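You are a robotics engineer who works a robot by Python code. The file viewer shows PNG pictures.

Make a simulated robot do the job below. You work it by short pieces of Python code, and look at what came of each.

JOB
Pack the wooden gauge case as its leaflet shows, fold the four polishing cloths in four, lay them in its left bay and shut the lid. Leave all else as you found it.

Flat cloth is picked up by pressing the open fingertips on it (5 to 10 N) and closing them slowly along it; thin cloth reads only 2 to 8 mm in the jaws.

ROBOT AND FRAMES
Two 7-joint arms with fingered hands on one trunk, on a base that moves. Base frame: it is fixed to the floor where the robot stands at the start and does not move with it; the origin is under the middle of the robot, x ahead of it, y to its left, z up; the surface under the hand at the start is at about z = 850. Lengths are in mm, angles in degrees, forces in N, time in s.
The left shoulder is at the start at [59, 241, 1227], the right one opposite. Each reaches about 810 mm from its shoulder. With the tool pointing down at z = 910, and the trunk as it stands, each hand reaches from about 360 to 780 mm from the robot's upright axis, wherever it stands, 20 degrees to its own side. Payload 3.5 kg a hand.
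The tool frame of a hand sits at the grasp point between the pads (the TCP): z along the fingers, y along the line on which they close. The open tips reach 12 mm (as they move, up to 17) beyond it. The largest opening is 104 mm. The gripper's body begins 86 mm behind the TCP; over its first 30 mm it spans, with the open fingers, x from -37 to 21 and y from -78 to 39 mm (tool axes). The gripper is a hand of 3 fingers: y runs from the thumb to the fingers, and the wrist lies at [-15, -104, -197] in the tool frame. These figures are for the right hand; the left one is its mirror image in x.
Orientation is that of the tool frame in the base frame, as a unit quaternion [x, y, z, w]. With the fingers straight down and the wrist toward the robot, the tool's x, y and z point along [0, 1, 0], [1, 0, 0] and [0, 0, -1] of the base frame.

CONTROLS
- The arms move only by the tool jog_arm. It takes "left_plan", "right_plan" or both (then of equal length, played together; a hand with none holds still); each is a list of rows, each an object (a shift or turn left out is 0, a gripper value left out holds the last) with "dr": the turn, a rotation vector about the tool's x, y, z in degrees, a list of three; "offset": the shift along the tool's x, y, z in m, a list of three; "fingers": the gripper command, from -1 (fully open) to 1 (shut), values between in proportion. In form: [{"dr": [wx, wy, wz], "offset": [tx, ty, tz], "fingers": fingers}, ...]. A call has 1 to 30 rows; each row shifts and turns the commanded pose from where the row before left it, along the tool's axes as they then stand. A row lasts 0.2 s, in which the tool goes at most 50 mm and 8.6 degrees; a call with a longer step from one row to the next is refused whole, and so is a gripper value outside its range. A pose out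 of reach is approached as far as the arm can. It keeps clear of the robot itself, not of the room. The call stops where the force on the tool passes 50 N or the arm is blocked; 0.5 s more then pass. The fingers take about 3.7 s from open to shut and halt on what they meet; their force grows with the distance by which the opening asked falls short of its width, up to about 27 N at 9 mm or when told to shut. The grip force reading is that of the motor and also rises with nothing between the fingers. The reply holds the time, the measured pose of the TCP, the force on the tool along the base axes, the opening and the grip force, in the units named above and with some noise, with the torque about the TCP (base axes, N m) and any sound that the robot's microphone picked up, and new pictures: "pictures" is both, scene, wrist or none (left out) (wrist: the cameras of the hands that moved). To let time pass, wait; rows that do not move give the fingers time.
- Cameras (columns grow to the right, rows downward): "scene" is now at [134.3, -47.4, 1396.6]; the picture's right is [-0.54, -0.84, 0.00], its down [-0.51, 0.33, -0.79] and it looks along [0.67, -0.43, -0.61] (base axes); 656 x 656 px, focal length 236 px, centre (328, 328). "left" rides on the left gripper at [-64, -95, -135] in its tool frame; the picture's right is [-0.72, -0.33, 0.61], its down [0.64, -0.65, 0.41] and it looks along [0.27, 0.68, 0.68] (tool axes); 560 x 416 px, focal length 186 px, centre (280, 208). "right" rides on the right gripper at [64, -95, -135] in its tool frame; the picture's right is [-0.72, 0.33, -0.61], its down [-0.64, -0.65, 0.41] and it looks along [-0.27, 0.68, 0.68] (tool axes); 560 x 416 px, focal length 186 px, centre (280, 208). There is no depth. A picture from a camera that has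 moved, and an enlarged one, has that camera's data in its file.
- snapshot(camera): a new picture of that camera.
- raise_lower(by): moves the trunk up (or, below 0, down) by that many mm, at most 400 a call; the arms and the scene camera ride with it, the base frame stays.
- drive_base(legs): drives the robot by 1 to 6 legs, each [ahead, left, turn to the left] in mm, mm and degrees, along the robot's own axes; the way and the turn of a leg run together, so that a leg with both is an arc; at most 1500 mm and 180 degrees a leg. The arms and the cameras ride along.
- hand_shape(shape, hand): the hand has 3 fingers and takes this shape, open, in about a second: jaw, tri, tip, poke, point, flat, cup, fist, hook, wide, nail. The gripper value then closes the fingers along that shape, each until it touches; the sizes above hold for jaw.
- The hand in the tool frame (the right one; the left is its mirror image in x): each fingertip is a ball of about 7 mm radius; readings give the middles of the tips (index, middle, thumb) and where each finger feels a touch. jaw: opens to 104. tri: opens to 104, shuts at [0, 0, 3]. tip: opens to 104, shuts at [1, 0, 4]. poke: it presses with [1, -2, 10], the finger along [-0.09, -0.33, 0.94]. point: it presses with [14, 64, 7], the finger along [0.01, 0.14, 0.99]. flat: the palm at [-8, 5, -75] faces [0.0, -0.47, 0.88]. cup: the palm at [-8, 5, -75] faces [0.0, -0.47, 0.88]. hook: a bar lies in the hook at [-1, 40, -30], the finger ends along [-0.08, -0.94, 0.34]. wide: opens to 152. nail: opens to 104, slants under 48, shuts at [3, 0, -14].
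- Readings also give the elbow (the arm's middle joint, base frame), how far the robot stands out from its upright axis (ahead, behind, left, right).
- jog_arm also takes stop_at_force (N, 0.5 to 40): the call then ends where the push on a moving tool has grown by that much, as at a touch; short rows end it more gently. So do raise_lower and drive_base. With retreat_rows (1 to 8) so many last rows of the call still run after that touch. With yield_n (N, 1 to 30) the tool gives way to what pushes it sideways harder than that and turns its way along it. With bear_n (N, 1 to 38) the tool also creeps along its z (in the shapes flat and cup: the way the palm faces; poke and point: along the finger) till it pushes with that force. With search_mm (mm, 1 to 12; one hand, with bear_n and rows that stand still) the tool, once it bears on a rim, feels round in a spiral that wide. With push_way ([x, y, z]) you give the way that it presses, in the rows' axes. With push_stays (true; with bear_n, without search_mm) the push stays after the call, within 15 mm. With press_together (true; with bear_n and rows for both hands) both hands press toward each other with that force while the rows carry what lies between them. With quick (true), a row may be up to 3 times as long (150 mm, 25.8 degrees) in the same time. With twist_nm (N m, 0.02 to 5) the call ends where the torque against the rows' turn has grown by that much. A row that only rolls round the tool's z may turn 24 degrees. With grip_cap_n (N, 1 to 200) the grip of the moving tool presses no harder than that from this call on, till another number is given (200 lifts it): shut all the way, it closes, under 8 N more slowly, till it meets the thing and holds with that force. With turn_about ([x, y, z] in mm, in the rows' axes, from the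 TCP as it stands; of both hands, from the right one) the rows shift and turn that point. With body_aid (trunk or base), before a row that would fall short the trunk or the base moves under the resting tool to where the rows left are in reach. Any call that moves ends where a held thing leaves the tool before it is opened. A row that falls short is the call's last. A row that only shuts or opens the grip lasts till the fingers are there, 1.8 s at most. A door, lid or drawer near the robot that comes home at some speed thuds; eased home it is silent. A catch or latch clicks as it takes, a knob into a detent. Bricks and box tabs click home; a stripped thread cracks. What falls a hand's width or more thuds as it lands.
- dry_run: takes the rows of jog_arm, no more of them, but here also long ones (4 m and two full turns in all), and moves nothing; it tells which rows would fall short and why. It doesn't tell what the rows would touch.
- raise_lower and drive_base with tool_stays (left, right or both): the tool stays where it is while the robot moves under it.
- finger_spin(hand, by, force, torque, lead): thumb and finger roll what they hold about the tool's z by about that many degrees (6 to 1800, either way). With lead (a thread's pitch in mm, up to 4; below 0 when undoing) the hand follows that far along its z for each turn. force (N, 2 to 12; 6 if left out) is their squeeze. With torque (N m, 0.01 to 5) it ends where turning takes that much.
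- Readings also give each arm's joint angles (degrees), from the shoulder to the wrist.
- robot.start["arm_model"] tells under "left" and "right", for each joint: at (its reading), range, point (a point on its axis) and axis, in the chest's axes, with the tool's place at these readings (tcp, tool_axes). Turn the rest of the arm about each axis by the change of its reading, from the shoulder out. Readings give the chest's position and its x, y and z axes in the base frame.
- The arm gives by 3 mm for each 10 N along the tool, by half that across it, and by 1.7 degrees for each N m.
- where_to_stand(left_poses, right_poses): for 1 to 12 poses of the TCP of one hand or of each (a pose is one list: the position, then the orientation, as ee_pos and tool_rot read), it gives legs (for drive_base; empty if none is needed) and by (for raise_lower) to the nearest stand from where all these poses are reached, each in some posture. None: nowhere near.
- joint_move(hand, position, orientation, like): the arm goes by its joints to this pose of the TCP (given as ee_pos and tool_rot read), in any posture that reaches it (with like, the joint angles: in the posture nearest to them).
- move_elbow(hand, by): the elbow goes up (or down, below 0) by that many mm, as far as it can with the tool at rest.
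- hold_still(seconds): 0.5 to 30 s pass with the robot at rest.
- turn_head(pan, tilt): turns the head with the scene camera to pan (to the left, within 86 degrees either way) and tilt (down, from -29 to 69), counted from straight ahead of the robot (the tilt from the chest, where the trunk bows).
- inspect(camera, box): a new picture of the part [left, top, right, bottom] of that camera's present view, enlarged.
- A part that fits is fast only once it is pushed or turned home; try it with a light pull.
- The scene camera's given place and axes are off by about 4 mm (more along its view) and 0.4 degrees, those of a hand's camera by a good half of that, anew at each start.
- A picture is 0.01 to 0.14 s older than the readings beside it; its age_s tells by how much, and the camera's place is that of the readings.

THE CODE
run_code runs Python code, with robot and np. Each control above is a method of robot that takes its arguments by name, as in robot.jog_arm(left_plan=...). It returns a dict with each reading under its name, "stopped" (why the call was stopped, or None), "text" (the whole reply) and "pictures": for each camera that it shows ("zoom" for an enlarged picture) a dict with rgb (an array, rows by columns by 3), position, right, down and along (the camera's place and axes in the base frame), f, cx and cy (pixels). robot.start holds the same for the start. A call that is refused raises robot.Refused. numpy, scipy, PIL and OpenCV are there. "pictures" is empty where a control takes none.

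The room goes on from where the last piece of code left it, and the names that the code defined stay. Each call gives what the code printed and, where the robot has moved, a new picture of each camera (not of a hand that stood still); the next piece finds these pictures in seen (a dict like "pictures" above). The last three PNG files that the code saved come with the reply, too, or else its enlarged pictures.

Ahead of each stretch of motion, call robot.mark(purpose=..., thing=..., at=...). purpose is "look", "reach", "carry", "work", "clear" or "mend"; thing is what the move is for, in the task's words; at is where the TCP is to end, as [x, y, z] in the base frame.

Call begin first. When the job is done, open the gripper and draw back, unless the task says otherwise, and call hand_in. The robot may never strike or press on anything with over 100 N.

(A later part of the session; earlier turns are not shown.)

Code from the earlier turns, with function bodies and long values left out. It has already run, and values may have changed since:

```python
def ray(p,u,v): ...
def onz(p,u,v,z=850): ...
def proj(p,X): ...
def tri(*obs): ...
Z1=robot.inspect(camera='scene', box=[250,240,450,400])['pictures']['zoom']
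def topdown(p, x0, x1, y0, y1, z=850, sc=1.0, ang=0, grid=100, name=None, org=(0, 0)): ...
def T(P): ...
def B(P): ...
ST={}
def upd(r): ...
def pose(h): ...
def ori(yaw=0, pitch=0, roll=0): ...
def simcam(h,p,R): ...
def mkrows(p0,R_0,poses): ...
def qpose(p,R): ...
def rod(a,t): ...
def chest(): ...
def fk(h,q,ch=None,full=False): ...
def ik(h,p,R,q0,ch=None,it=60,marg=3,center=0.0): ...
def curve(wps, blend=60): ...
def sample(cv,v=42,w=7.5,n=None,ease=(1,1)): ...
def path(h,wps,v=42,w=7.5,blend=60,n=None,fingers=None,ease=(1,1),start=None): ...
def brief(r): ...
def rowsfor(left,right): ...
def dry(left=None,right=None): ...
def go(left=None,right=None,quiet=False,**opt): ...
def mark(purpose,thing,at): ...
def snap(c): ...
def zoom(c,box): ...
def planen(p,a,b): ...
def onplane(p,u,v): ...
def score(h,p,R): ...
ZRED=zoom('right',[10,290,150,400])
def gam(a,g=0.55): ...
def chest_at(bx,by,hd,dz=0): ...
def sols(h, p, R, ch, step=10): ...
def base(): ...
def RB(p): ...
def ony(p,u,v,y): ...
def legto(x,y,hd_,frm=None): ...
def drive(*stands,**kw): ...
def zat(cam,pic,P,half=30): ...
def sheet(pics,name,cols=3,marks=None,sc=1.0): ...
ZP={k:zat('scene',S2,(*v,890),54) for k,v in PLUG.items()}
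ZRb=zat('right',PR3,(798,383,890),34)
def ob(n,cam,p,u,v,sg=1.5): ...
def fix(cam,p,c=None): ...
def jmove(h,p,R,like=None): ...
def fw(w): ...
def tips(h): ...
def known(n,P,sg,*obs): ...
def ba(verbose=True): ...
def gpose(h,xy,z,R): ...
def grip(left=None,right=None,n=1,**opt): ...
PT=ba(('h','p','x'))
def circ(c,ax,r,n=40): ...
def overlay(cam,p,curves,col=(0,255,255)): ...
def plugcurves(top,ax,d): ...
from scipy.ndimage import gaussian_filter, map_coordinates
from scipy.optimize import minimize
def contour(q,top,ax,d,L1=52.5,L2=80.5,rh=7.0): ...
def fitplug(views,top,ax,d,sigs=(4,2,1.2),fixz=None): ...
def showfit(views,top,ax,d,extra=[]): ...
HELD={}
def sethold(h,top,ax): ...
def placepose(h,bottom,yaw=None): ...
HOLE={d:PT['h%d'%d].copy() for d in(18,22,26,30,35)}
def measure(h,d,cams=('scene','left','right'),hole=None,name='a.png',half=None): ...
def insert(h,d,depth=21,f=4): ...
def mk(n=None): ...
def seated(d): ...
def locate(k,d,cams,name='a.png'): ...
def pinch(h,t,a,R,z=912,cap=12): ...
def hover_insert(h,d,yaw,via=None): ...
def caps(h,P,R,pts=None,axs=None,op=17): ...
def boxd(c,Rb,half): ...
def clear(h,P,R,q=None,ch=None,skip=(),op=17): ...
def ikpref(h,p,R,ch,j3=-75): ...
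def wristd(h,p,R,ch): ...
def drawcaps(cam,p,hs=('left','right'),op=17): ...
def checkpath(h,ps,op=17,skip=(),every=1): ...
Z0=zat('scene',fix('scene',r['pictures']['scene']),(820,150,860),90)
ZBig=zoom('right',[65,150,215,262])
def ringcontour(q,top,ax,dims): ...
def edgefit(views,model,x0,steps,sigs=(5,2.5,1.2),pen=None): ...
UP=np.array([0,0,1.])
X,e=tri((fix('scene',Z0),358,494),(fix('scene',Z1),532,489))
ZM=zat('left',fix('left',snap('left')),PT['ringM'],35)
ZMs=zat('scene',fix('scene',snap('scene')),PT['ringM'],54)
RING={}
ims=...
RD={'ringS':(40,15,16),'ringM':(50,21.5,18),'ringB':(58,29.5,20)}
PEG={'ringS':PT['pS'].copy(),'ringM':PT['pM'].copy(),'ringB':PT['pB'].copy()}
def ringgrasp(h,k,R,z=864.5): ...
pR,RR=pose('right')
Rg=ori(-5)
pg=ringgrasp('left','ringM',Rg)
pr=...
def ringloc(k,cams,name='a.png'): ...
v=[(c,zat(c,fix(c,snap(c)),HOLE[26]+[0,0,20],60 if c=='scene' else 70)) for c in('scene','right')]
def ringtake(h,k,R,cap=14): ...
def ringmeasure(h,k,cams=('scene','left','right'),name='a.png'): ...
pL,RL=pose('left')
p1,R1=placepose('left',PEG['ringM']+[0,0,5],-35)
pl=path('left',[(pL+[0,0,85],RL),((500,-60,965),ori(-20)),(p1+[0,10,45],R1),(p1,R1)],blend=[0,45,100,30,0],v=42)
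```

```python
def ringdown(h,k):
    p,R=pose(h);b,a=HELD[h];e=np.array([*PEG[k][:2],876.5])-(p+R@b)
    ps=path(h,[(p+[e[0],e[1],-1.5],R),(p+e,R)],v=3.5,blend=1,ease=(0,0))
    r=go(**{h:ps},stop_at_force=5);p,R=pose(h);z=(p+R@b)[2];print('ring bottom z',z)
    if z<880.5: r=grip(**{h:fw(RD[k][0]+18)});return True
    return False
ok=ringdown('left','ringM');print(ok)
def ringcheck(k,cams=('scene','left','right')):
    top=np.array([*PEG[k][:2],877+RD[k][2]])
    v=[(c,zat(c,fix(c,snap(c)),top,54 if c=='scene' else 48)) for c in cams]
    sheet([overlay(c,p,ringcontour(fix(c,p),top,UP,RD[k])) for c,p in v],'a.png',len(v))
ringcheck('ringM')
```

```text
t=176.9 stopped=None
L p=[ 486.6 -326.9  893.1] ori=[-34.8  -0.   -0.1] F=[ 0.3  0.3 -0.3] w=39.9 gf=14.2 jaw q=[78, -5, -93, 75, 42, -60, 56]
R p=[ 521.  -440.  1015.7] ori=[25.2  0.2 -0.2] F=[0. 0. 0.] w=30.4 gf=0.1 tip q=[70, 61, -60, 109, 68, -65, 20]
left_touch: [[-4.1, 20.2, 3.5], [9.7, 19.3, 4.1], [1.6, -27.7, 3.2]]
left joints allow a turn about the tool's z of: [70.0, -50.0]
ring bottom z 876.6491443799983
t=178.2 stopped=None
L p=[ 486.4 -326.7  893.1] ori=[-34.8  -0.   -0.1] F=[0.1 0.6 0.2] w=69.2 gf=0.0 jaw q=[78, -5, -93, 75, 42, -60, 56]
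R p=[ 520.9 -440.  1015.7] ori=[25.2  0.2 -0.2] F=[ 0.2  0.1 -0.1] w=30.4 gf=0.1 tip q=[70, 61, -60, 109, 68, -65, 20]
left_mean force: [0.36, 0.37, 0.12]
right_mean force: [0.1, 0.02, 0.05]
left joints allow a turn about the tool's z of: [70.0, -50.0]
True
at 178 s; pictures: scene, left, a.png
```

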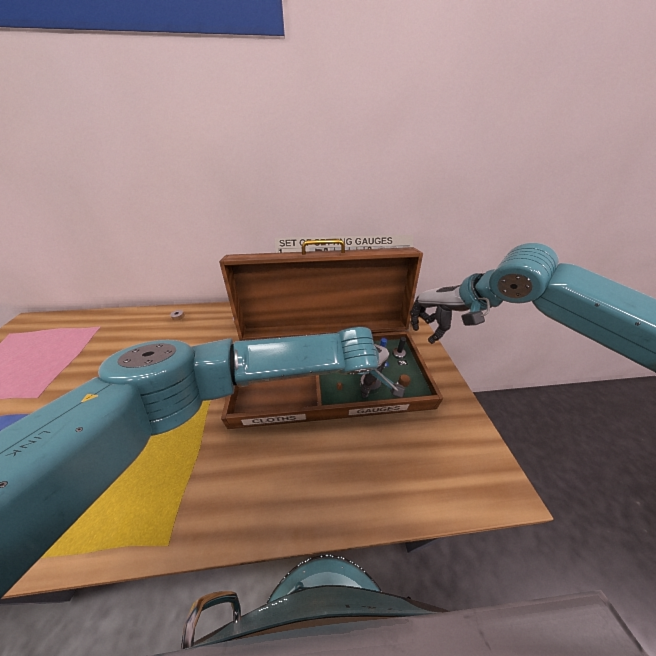

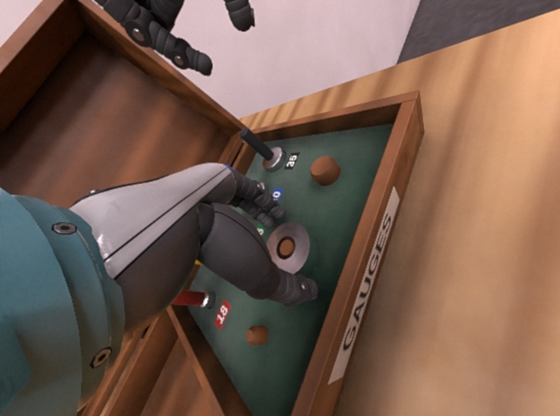

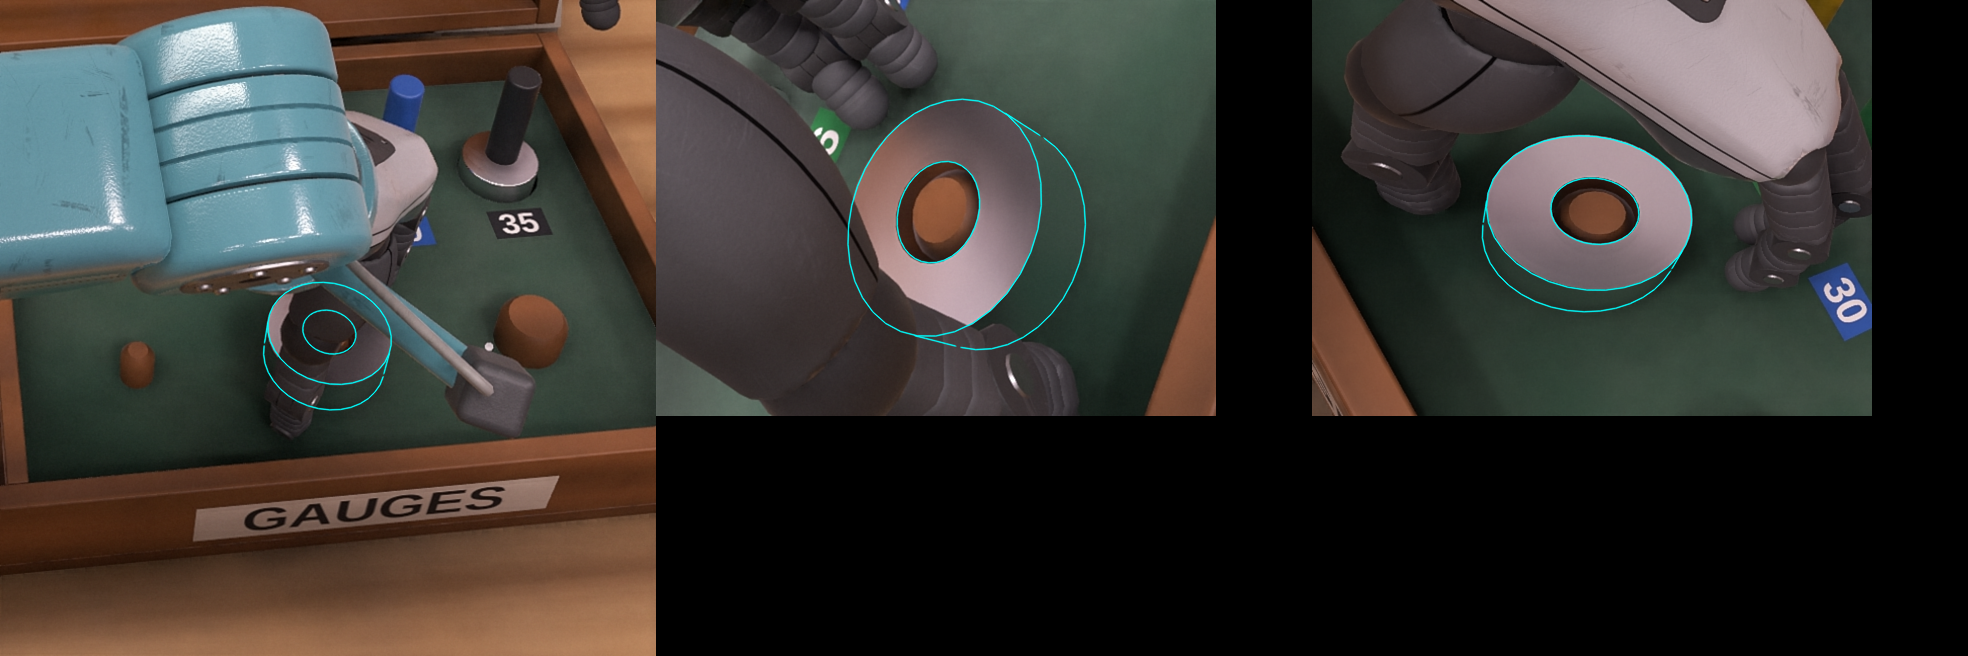

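```python
for h,k,hds,op in(('right','ringB',(40,50),40),('left','ringS',(-45,-55),30)):
    res=[]
    for hd_ in hds:
        for by in(200,250,300):
            ch=chest_at(-15,by,hd_)
            for yaw in((-50,-40,-30,-20,-10) if h=='right' else(-20,-10,0)):
                for roll in((0,-12) if h=='right' else (0,)):
                    R=ori(yaw,0,roll);p=ringgrasp(h,k,R);wd=wristd(h,p,R,ch)
                    if wd>574:continue
                    q,e=ikpref(h,p,R,ch)
                    if e<1:res.append((clear(h,p,R,q,ch,skip=[(n,'table') for n in('index','thumb','fingers','thumb2')],op=op),hd_,by,yaw,roll,round(wd),np.round(q).astype(int).tolist()))
    res.sort(key=lambda x:-x[0][0]+x[5]*0.2)
    for x in res[:10]:print(h,x)
```

```text
right ((49.2, 'forearm/lid'), 50, 250, -50, -12, 572, [65, 62, -74, 34, 52, -72, 78])
right ((46.5, 'flange/lid'), 50, 300, -40, -12, 560, [59, 73, -77, 44, 57, -62, 73])
right ((36.6, 'flange/lid'), 50, 300, -30, -12, 547, [57, 78, -78, 52, 57, -56, 69])
right ((36.6, 'forearm/lid'), 50, 250, -40, -12, 557, [62, 69, -75, 46, 52, -68, 76])
right ((36.6, 'flange/lid'), 40, 300, -30, -12, 565, [67, 60, -75, 40, 48, -60, 62])
right ((28.3, 'flange/lid'), 50, 300, -50, 0, 546, [55, 79, -76, 53, 59, -58, 91])
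right ((30.5, 'forearm/lid'), 40, 250, -30, -12, 564, [69, 55, -75, 41, 45, -64, 66])
right ((25.3, 'wrist/lid'), 50, 300, -20, -12, 538, [56, 82, -80, 57, 58, -48, 64])
right ((26.2, 'forearm/lid'), 50, 250, -30, -12, 544, [60, 74, -76, 54, 52, -62, 73])
right ((28.3, 'flange/lid'), 40, 300, -50, 0, 563, [64, 61, -71, 42, 48, -64, 84])
left ((14.2, 'fingers/wall'), -55, 250, -20, 0, 561, [57, 71, -71, 43, 91, -32, 7])
left ((14.2, 'fingers/wall'), -55, 200, -20, 0, 563, [54, 75, -72, 42, 104, -30, -5])
left ((14.2, 'fingers/wall'), -55, 300, -20, 0, 563, [61, 66, -69, 41, 81, -35, 14])
left ((11.3, 'fingers/wall'), -55, 200, -10, 0, 555, [55, 77, -74, 47, 86, -31, 22])
left ((11.3, 'fingers/wall'), -55, 250, -10, 0, 555, [58, 72, -72, 47, 75, -35, 31])
left ((10.2, 'fingers/wall'), -55, 200, 0, 0, 551, [56, 76, -74, 50, 71, -35, 44])
left ((10.2, 'fingers/wall'), -55, 250, 0, 0, 552, [59, 71, -72, 49, 64, -40, 49])
left ((11.3, 'fingers/wall'), -55, 300, -10, 0, 559, [62, 65, -71, 45, 68, -39, 35])
left ((10.2, 'fingers/wall'), -55, 300, 0, 0, 557, [63, 64, -71, 46, 59, -44, 51])
left ((11.3, 'fingers/wall'), -45, 200, -10, 0, 572, [65, 57, -68, 34, 75, -38, 15])
at 178 s; pictures: none, as the robot has not moved
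```

```python
pL,RL=pose('left');mark('clear','middle ring gauge',RB((530,130,1000)))
r=go(left=path('left',[(pL+[0,0,85],RL),(RB((530,130,1000)),ori(-5))],blend=40,fingers=None),quiet=True)
r=upd(robot.hand_shape(shape='jaw',hand='right'))
Rg=ori(-45,0,-8);pg=ringgrasp('right','ringB',Rg,865)
mark('reach','big ring gauge',pg)
r=drive((-15,280,0),(-15,280,50))
r=upd(robot.turn_head(pan=-55,tilt=38))
pr=path('right',[(pg+[-40,110,120],Rg),(pg+[0,8,60],Rg),(pg+[0,0,34],Rg)],blend=[0,70,20,0],fingers=fw(80))
sk=[(n,'table') for n in('index','thumb','fingers','thumb2')]
o=checkpath('right',pr+[[pg,Rg]],op=40,skip=sk)
if min(o)[0][0]>15 and dry(right=pr+[[pg,Rg]]):
    r=go(right=pr);print(clear('right',*pose('right'),ST['right_joint angles'],None,sk,40));ringloc('ringB',('scene','right'))
```

```text
t=186.6 stopped=None
L p=[ 221.1  776.1 1001.1] ori=[45.2  0.2  0.1] F=[-0.3  0.7  0. ] w=69.2 gf=0.0 jaw q=[87, 40, -84, 110, 49, -77, 68]
R p=[ 524.6  512.8 1015.8] ori=[75.8  0.2 -0.3] F=[ 0.3  0.2 -0.4] w=99.2 gf=0.0 jaw q=[70, 61, -60, 109, 68, -65, 20]
base [-11.9 278.2  50.4]
((35.1, 'forearm/lid'), np.float64(0.0)) max ik err 0.2 [ 53.  72. -64.  46.  51. -66.  79.]
23 rows: every row is in reach
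t=193.1 stopped=None
L p=[ 221.6  775.8 1001.2] ori=[45.2  0.1  0.2] F=[-0.4  0.5  0. ] w=69.2 gf=0.0 jaw q=[87, 40, -84, 110, 49, -77, 68]
R p=[803.8  51.8 899. ] ori=[-45.   -0.   -8.1] F=[0.4 0.3 0.3] w=81.3 gf=0.0 jaw q=[54, 76, -60, 52, 50, -71, 78]
right joints allow a turn about the tool's z of: [20.0, -80.0]
(35.2, 'forearm/lid')
ringB [800.5  52.3 870.4] [802.5  51.5 870.9]
at 193 s; pictures: scene, right, left, a.png
```

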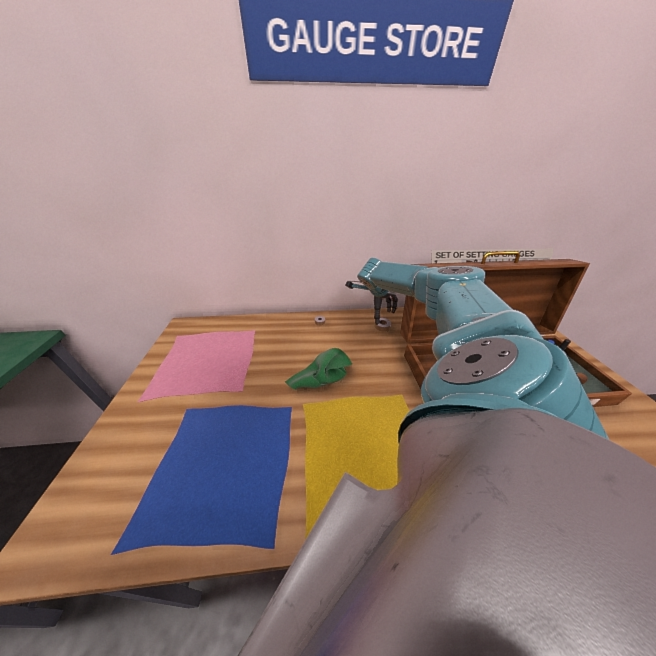

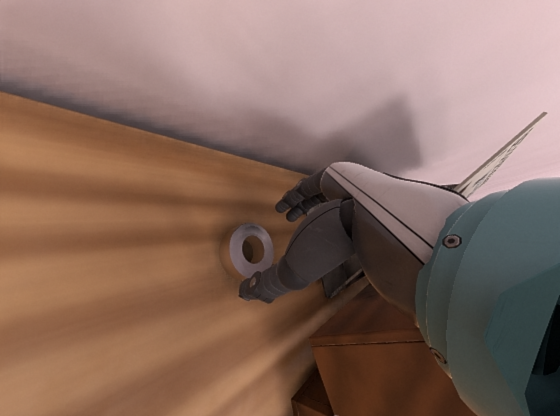

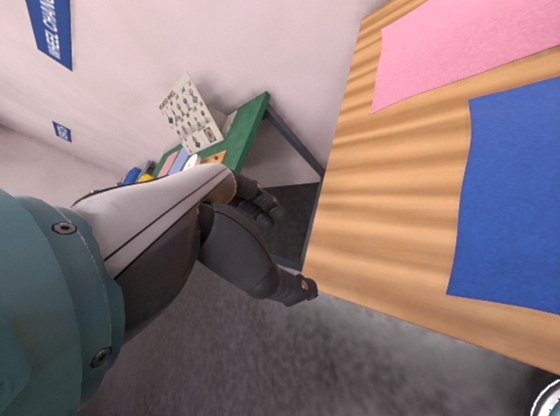

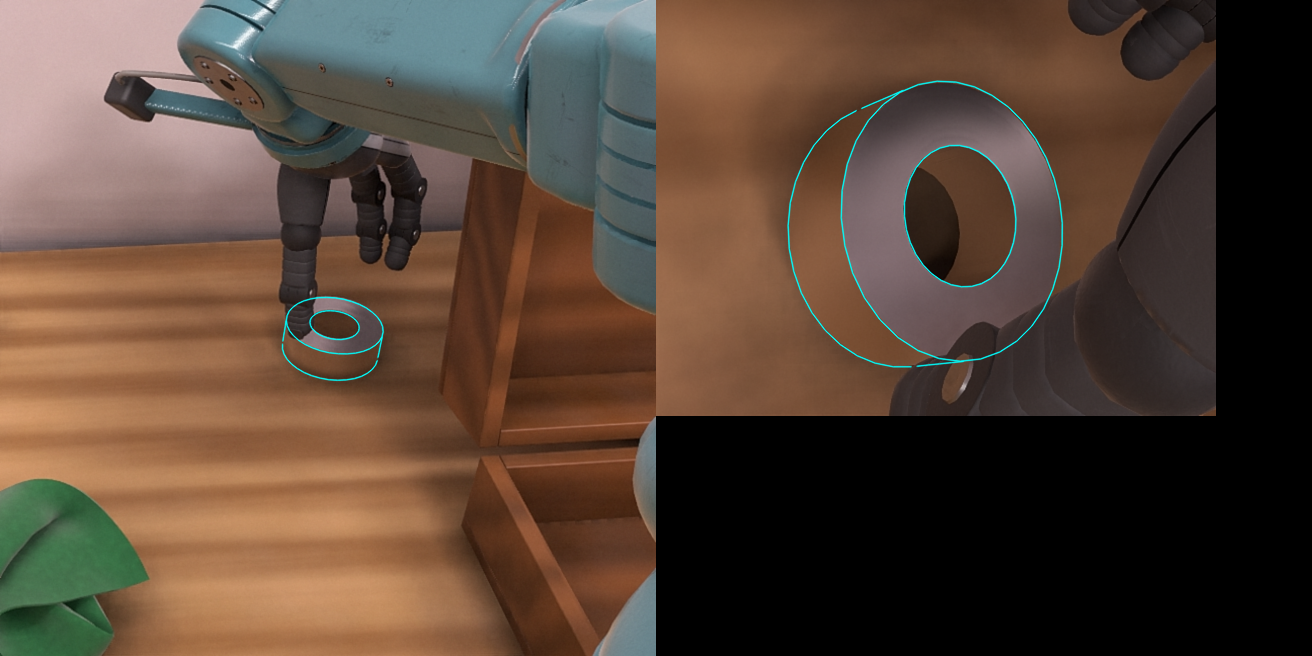

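```python
ringtake('right','ringB',Rg,cap=17)
pR,RR=pose('right');hd=base()[2]
pr=path('right',[(pR+[0,5,60],RR),(pR+[-50,130,130],ori(-35,0,-8)),(RB((560,-120,990)),ori(hd+15,0,-8))],blend=[0,30,70,0])
o=checkpath('right',pr,op=30,skip=sk)
mark('carry','big ring gauge',(486,-410,892));r=go(right=pr);print(r['right_fingertips'])
if not r['stopped']:
    Rs=ori(-15);pg=ringgrasp('left','ringS',Rs,864)
    mark('reach','small ring gauge',pg)
    bx,by,_=base();r=drive((bx,by,-52))
    r=upd(robot.turn_head(pan=40,tilt=38))
    pl=path('left',[(pg+[-40,-20,110],Rs),(pg+[0,0,30],Rs)],blend=50,fingers=fw(60))
    o=checkpath('left',pl+[[pg,Rs]],op=30,skip=sk)
    if min(o)[0][0]>8 and dry(left=pl+[[pg,Rs]]):
        r=go(left=pl);ringloc('ringS',('scene','left'))
```

```text
t=196.9 stopped=None
L p=[ 221.8  775.7 1001.2] ori=[45.2  0.1  0.2] F=[-0.7  0.6  0. ] w=69.2 gf=0.2 jaw q=[87, 40, -84, 110, 49, -77, 68]
R p=[802.7  53.4 864. ] ori=[-44.9   0.   -8. ] F=[ 0.8 -0.   0.3] w=49.4 gf=17.0 jaw q=[51, 72, -61, 47, 50, -67, 80]
left_mean force: [-0.24, 0.75, 0.04]
right_mean force: [0.32, -0.24, 0.52]
right_touch: [[6.3, 27.3, 3.6], [-8.7, 26.4, 2.2], [-0.1, -27.9, 2.7]]
right joints allow a turn about the tool's z of: [20.0, -50.0]
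[[5.7, 32.6, 3.3], [-11.3, 31.2, 3.5], [0.0, -33.0, 2.8]]
((37.6, 'forearm/lid'), np.float64(0.0)) max ik err 0.2 [ 74.  31. -69. 101.  40. -83.  46.]
t=201.4 stopped=None
L p=[ 221.9  775.8 1001. ] ori=[45.2  0.1  0.2] F=[-0.3  0.1  0.1] w=69.2 gf=0.1 jaw q=[87, 40, -84, 110, 49, -77, 68]
R p=[438.7 633.4 990.1] ori=[65.4 -0.2 -8.1] F=[ 0.6  0.2 -2.9] w=48.3 gf=17.4 jaw q=[75, 31, -70, 101, 41, -82, 46]
right_touch: [[5.8, 26.4, 3.8], [-9.4, 27.3, 4.2], [-0.1, -29.0, 2.6]]
right joints allow a turn about the tool's z of: [130.0, -110.0]
[[5.8, 31.1, 3.7], [-11.0, 31.3, 4.2], [-0.4, -33.9, 2.7]]
t=206.2 stopped=None
L p=[ 404.7  -78.4 1001.1] ori=[-60.1   0.1   0.2] F=[ 0.8 -0.6 -0.2] w=69.2 gf=0.0 jaw q=[87, 40, -84, 110, 49, -77, 68]
R p=[ 210.1 -250.3  990. ] ori=[-40.   -0.1  -8. ] F=[-0.3 -0.3 -3.1] w=48.6 gf=16.7 jaw q=[75, 31, -70, 101, 41, -82, 46]
right_touch: [[6.1, 27.4, 3.6], [-9.1, 26.1, 2.8], [0.0, -28.9, 2.9]]
base [-14.1 275.9 -55. ]
((12.5, 'fingers/wall'), np.float64(0.0)) max ik err 0.1 [ 69.  68. -87.  43.  85. -32.  24.]
18 rows: every row is in reach
t=212.1 stopped=None
L p=[847.7 281.7 893.8] ori=[-15.   -0.2  -0.2] F=[1.4 0.1 0.4] w=60.4 gf=0.1 jaw q=[71, 71, -85, 48, 81, -36, 26]
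R p=[ 209.9 -250.7  989.9] ori=[-40.   -0.1  -8.1] F=[-0.2 -0.6 -3. ] w=48.6 gf=17.0 jaw q=[75, 31, -70, 101, 41, -82, 46]
right_touch: [[6.5, 27.2, 4.2], [-9.0, 25.6, 2.5], [-0.5, -28.9, 2.7]]
left joints allow a turn about the tool's z of: [0.0, -60.0]
ringS [848.1 283.8 865.5] [846.8 283.5 866. ]
at 212 s; pictures: scene, right, left, a.png
```

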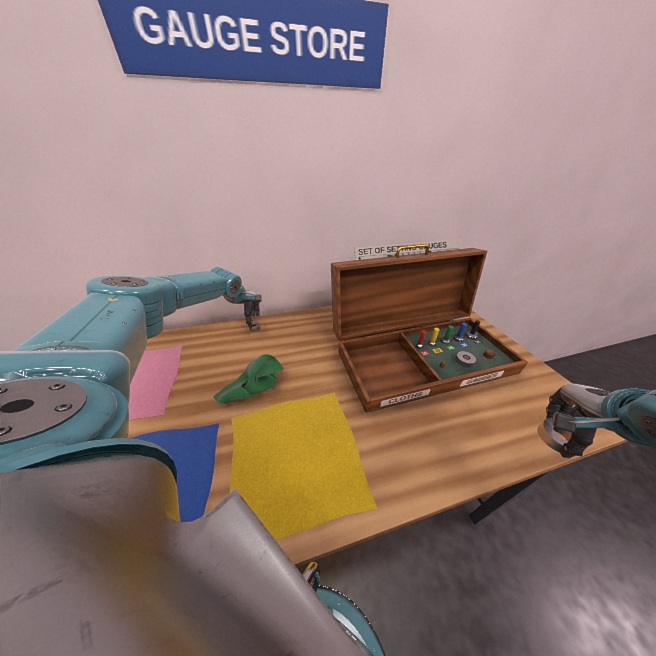

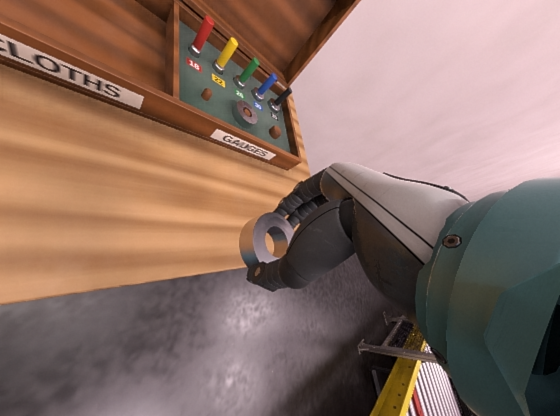

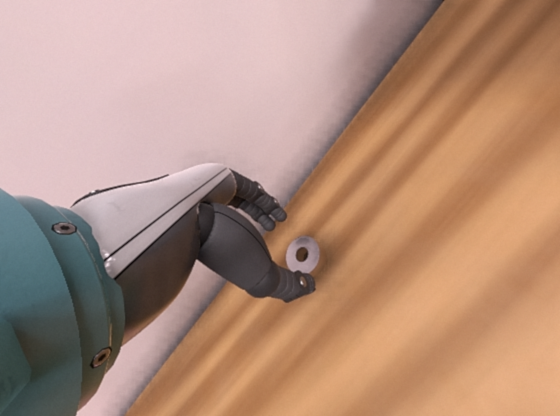

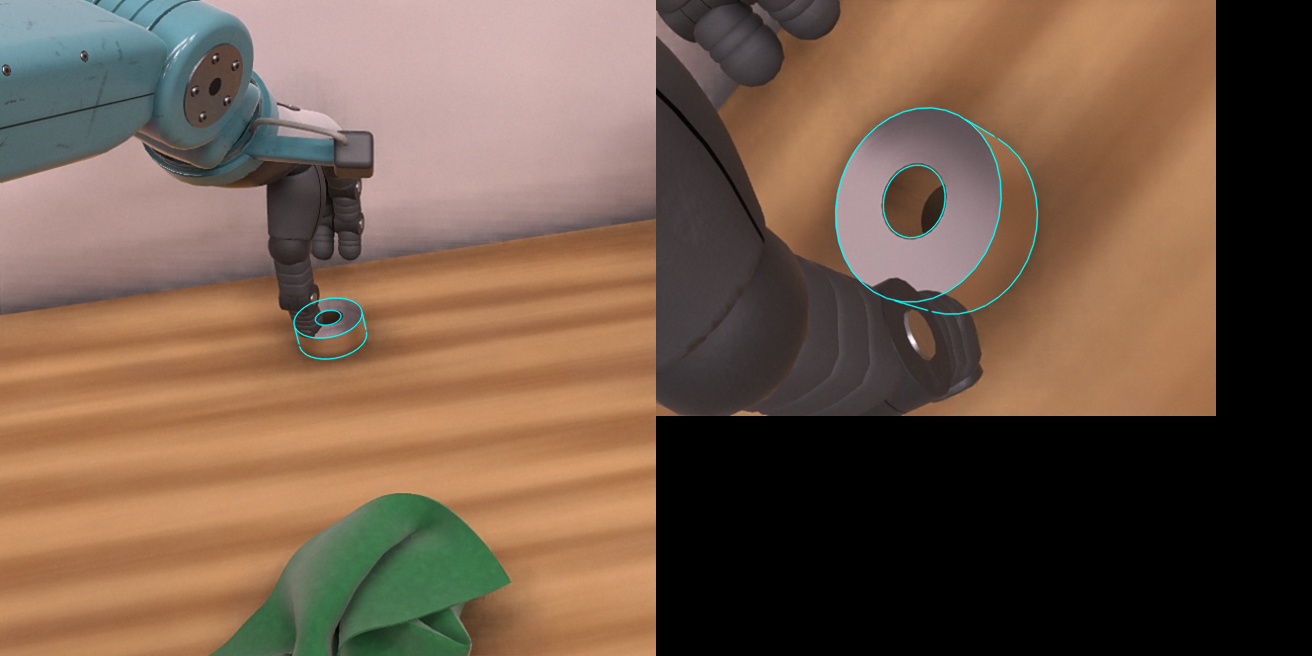

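```python
ringtake('left','ringS',Rs,cap=11)
pL,RL=pose('left');hd=base()[2]
mark('carry','small and big ring gauges',(486,-246,892))
r=go(left=path('left',[(pL+[-10,0,110],RL),(RB((520,110,990)),ori(hd-25))],blend=50));print(r['left_fingertips'])
if not r['stopped']:
    bx,by,_=base();r=drive((bx,by,0),(-10,-235,0))
    r=upd(robot.turn_head(pan=-5,tilt=42))
    p1,R1=placepose('right',PEG['ringB']+[0,0,6],(15,0,-8))
    pr=path('right',[(p1+[0,0,45],R1),(p1,R1)],blend=30,v=32)
    if dry(right=pr):
        mark('carry','big ring gauge',p1-[0,0,21]);r=go(right=pr);bot,ax=ringmeasure('right','ringB')
```

```text
t=215.8 stopped=None
L p=[848.3 282.6 864.5] ori=[-14.9  -0.1   0.1] F=[ 1.2 -0.1  0.4] w=31.9 gf=9.3 jaw q=[67, 68, -84, 43, 84, -32, 23]
R p=[ 209.8 -250.6  990. ] ori=[-40.   -0.1  -8.1] F=[-0.4 -0.8 -3.2] w=48.6 gf=17.6 jaw q=[75, 31, -70, 101, 41, -82, 46]
left_mean force: [1.18, -0.51, 0.55]
left_touch: [[-4.6, 18.2, 4.1], [7.1, 16.9, 4.3], [-0.4, -21.4, 2.9]]
right_mean force: [-0.44, -0.4, -3.22]
right_touch: [[6.9, 26.8, 4.6], [-8.9, 25.6, 3.0], [-0.7, -29.0, 3.3]]
left joints allow a turn about the tool's z of: [0.0, -50.0]
[[-5.6, 21.9, 4.1], [11.6, 20.1, 3.3], [-0.2, -25.9, 3.0]]
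t=220.0 stopped=None
L p=[372.6 -85.1 987.3] ori=[-80.3   0.1   0.4] F=[ 1.3 -0.1 -1.9] w=31.5 gf=10.9 jaw q=[86, 40, -85, 110, 54, -65, 50]
R p=[ 209.9 -250.6  990.1] ori=[-40.   -0.1  -8.1] F=[-0.1 -0.7 -3.3] w=48.6 gf=17.2 jaw q=[75, 31, -70, 101, 41, -82, 46]
left_touch: [[-4.2, 18.5, 3.5], [8.9, 17.2, 3.0], [-0.1, -21.2, 3.7]]
right_touch: [[6.3, 27.4, 3.7], [-9.5, 26.0, 3.7], [-0.4, -29.1, 3.0]]
left joints allow a turn about the tool's z of: [140.0, -150.0]
[[-5.6, 21.9, 4.1], [12.6, 20.9, 4.1], [-0.2, -25.9, 3.0]]
t=225.8 stopped=None
L p=[ 518.3 -118.   986.8] ori=[-24.4   0.2   0.3] F=[ 0.9  0.6 -1.2] w=31.9 gf=10.7 jaw q=[86, 40, -85, 110, 54, -65, 50]
R p=[ 563.3 -345.8  989.9] ori=[15.9 -0.2 -8. ] F=[ 0.3 -0.1 -2.8] w=47.9 gf=17.1 jaw q=[75, 31, -70, 101, 41, -82, 46]
left_touch: [[-2.8, 17.9, 4.2], [8.2, 17.5, 2.3], [-0.5, -21.1, 3.2]]
right_touch: [[5.1, 27.3, 3.4], [-9.0, 27.7, 2.3], [0.8, -29.2, 3.7]]
base [  -1.3 -233.9    1. ]
7 rows: every row is in reach
t=229.1 stopped=None
L p=[ 518.3 -117.8  986.9] ori=[-24.4   0.2   0.3] F=[ 0.7  0.6 -1.4] w=31.5 gf=11.1 jaw q=[86, 40, -85, 110, 54, -65, 50]
R p=[ 486.8 -407.7  913.6] ori=[14.8  0.1 -7.9] F=[ 0.4 -0.5 -2.9] w=47.5 gf=17.0 jaw q=[62, 47, -73, 119, 31, -77, 54]
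left_touch: [[-2.8, 18.2, 4.6], [8.0, 17.4, 3.4], [0.9, -21.8, 2.9]]
right_touch: [[5.1, 27.5, 3.8], [-9.5, 26.0, 2.9], [-0.4, -29.2, 2.8]]
right joints allow a turn about the tool's z of: [50.0, -210.0]
ringB bottom [ 487.9 -409.9  897.4] rel peg [1.4 0.6 4. ] tilt [-0.4  0.8] in tool [-0.2  0.4 16.4]
at 229 s; pictures: scene, right, left, a.png
```

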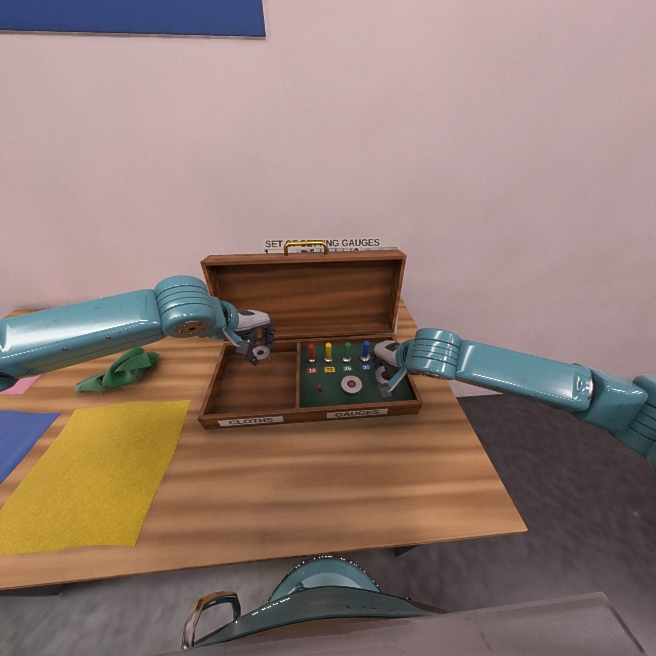

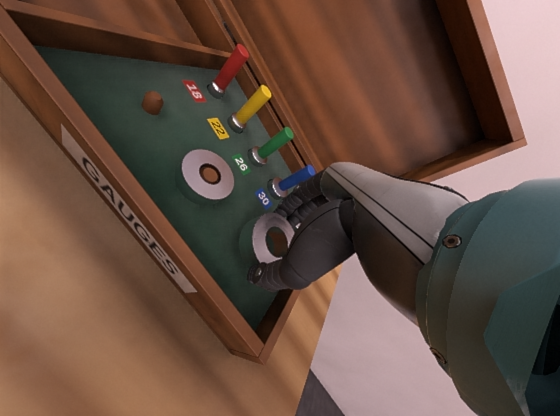

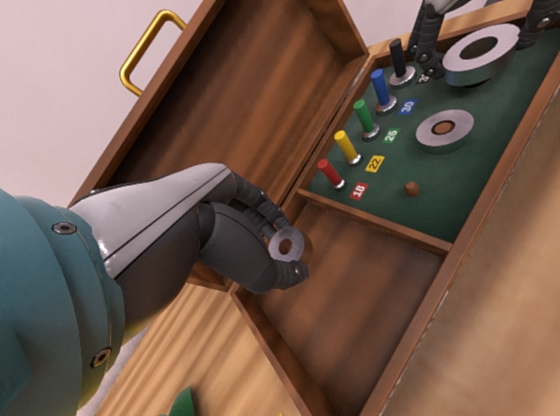

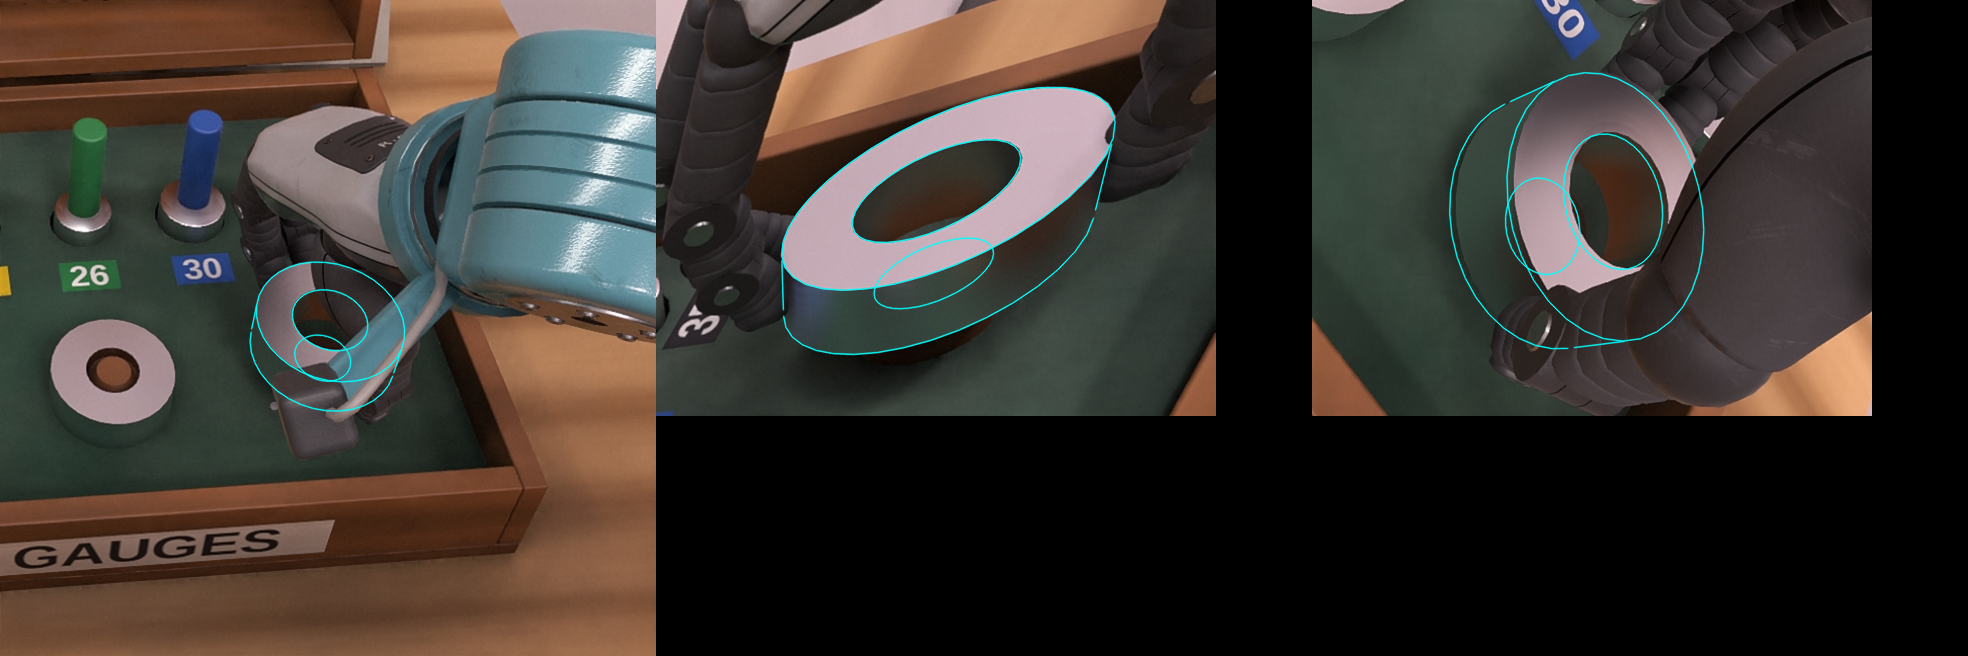

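```python
ok=ringdown('right','ringB');print(ok)
if ok:
    pR,RR=pose('right')
    pr=path('right',[(pR+[0,0,70],RR),((480,-430,1000),ori(25))],blend=25,v=34)
    mark('clear','big ring gauge',pr[-1][0]);r=go(right=pr,quiet=True)
    bot,ax=ringmeasure('left','ringS',('scene','left'))
    p1,R1=placepose('left',PEG['ringS']+[0,0,6],-20)
    pl=path('left',[(p1+[0,5,45],R1),(p1,R1)],blend=30,v=34)
    if dry(left=pl):
        mark('carry','small ring gauge',p1-[0,0,21]);r=go(left=pl);bot,ax=ringmeasure('left','ringS')
```

```text
t=231.0 stopped=None
L p=[ 518.3 -117.8  986.7] ori=[-24.4   0.2   0.3] F=[ 0.6  0.8 -1.4] w=31.5 gf=11.2 jaw q=[86, 40, -85, 110, 54, -65, 50]
R p=[ 485.  -408.9  892.5] ori=[14.8 -0.  -8. ] F=[ 0.8 -0.3 -2.2] w=47.5 gf=16.7 jaw q=[59, 47, -74, 118, 28, -75, 55]
left_touch: [[-2.8, 18.6, 4.0], [8.3, 17.4, 3.5], [0.7, -21.0, 2.5]]
right_touch: [[4.9, 26.6, 3.6], [-9.3, 26.1, 3.6], [0.1, -29.4, 2.6]]
right joints allow a turn about the tool's z of: [120.0, -210.0]
ring bottom z 876.3268882529989
t=232.3 stopped=None
L p=[ 518.2 -117.8  986.8] ori=[-24.4   0.2   0.3] F=[ 0.9  0.6 -1.6] w=31.5 gf=11.1 jaw q=[86, 40, -85, 110, 54, -65, 50]
R p=[ 485.2 -408.7  892.5] ori=[14.8 -0.  -8. ] F=[ 0.6 -0.2  0.4] w=76.8 gf=0.1 jaw q=[59, 47, -74, 118, 28, -75, 55]
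left_mean force: [0.97, 0.46, -1.48]
left_touch: [[-2.7, 18.4, 3.6], [9.0, 17.1, 3.4], [1.3, -20.9, 2.6]]
right_mean force: [0.56, -0.48, -0.21]
right joints allow a turn about the tool's z of: [120.0, -210.0]
True
ringS bottom [ 519.9 -115.5  971.3] rel peg [ 34.  130.1  79.2] tilt [-2.2  0.4] in tool [ 2.5  0.6 15.3]
7 rows: every row is in reach
t=235.5 stopped=None
L p=[ 485.  -248.   913.1] ori=[-19.9  -1.8  -0.3] F=[ 1.2  1.1 -1.4] w=31.5 gf=11.7 jaw q=[78, 17, -90, 100, 39, -72, 69]
R p=[ 480.  -429.8 1000.4] ori=[25.2 -0.  -0.2] F=[ 0.6 -0.3  0. ] w=76.8 gf=0.1 jaw q=[69, 59, -64, 122, 58, -70, 38]
left_touch: [[-2.9, 17.3, 4.2], [9.2, 17.3, 4.1], [-0.1, -20.6, 2.4]]
left joints allow a turn about the tool's z of: [120.0, -110.0]
ringS bottom [ 486.6 -245.8  896.8] rel peg [ 0.8 -0.2  4.7] tilt [ 0.3 -1.2] in tool [ 2.7  1.3 16.3]
at 236 s; pictures: scene, right, left, a.png
```

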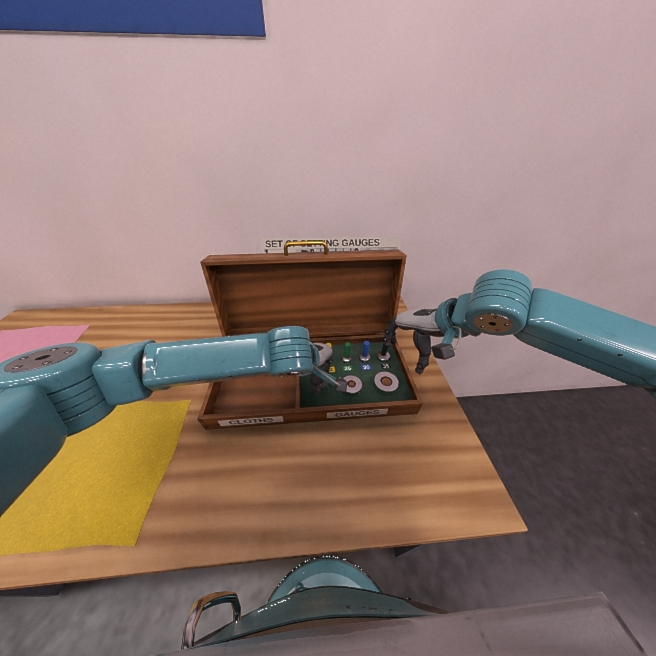

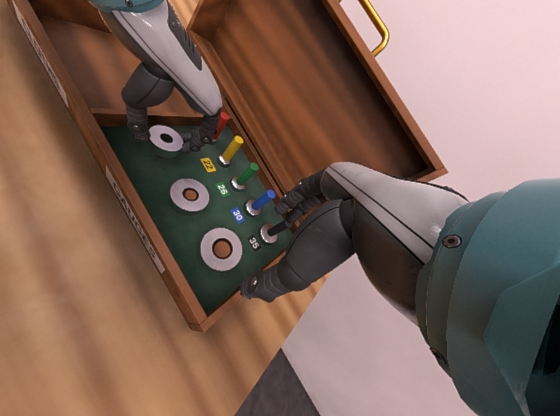

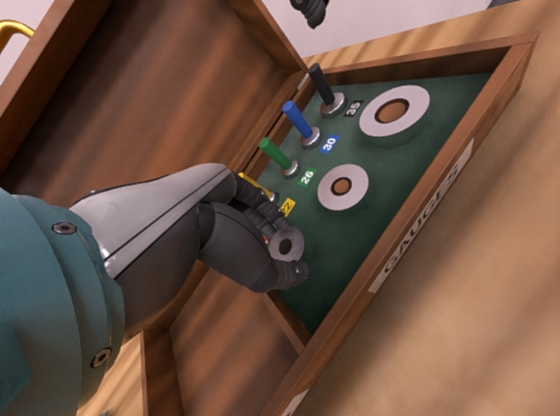

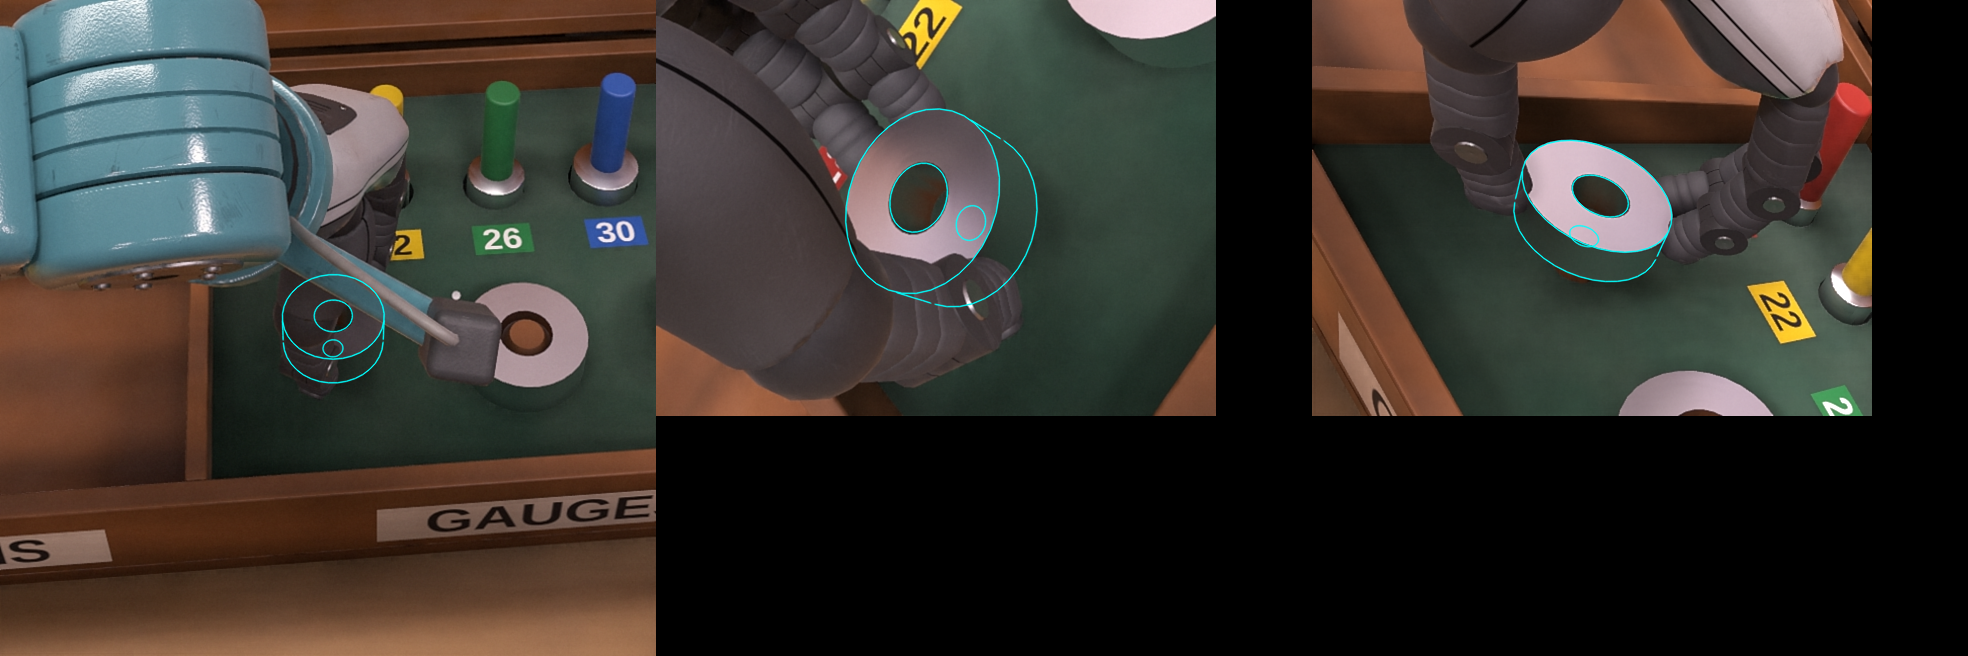

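```python
ok=ringdown('left','ringS');print(ok)
if ok:
    pL,RL=pose('left')
    pl=path('left',[(pL+[0,0,70],RL),(RB((480,170,1000)),ori(-20))],blend=30)
    mark('clear','small ring gauge',pl[-1][0]);r=go(left=pl)
    Zs=zoom('scene',[190,300,440,450]);Zr=zoom('right',[100,90,320,330])
    sheet([Zs,Zr],'a.png',2)
```

```text
t=237.1 stopped=None
L p=[ 484.3 -247.8  893.3] ori=[-19.9  -1.8  -0.4] F=[ 0.7  1.2 -1.5] w=31.5 gf=11.1 jaw q=[76, 17, -92, 99, 37, -71, 69]
R p=[ 480.1 -429.6 1000.3] ori=[25.2 -0.  -0.2] F=[ 0.6 -0.1 -0.5] w=76.8 gf=0.0 jaw q=[69, 59, -64, 122, 58, -70, 38]
left_touch: [[-3.6, 16.9, 3.9], [8.6, 17.2, 4.2], [1.3, -20.7, 2.8]]
left joints allow a turn about the tool's z of: [120.0, -110.0]
ring bottom z 876.9586126541261
t=238.4 stopped=None
L p=[ 484.3 -247.7  893.3] ori=[-19.9  -1.8  -0.4] F=[0.7 1.2 0. ] w=56.2 gf=0.0 jaw q=[76, 17, -92, 99, 37, -71, 69]
R p=[ 480.  -429.7 1000.3] ori=[25.2 -0.  -0.2] F=[ 0.5 -0.4 -0.3] w=76.8 gf=0.0 jaw q=[69, 59, -64, 122, 58, -70, 38]
left_mean force: [1.23, 0.98, -0.26]
right_mean force: [0.45, -0.43, -0.31]
left joints allow a turn about the tool's z of: [120.0, -110.0]
True
t=240.4 stopped=None
L p=[ 475.3  -56.  1001. ] ori=[-20.   -0.3  -0.2] F=[0.8 0.9 0. ] w=56.6 gf=0.1 jaw q=[85, 54, -83, 122, 55, -68, 52]
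R p=[ 479.9 -429.6 1000.4] ori=[25.2 -0.  -0.2] F=[ 0.5 -0.2 -0.1] w=76.8 gf=0.1 jaw q=[69, 59, -64, 122, 58, -69, 38]
left joints allow a turn about the tool's z of: [200.0, -130.0]
at 240 s; pictures: scene, left, a.png
```

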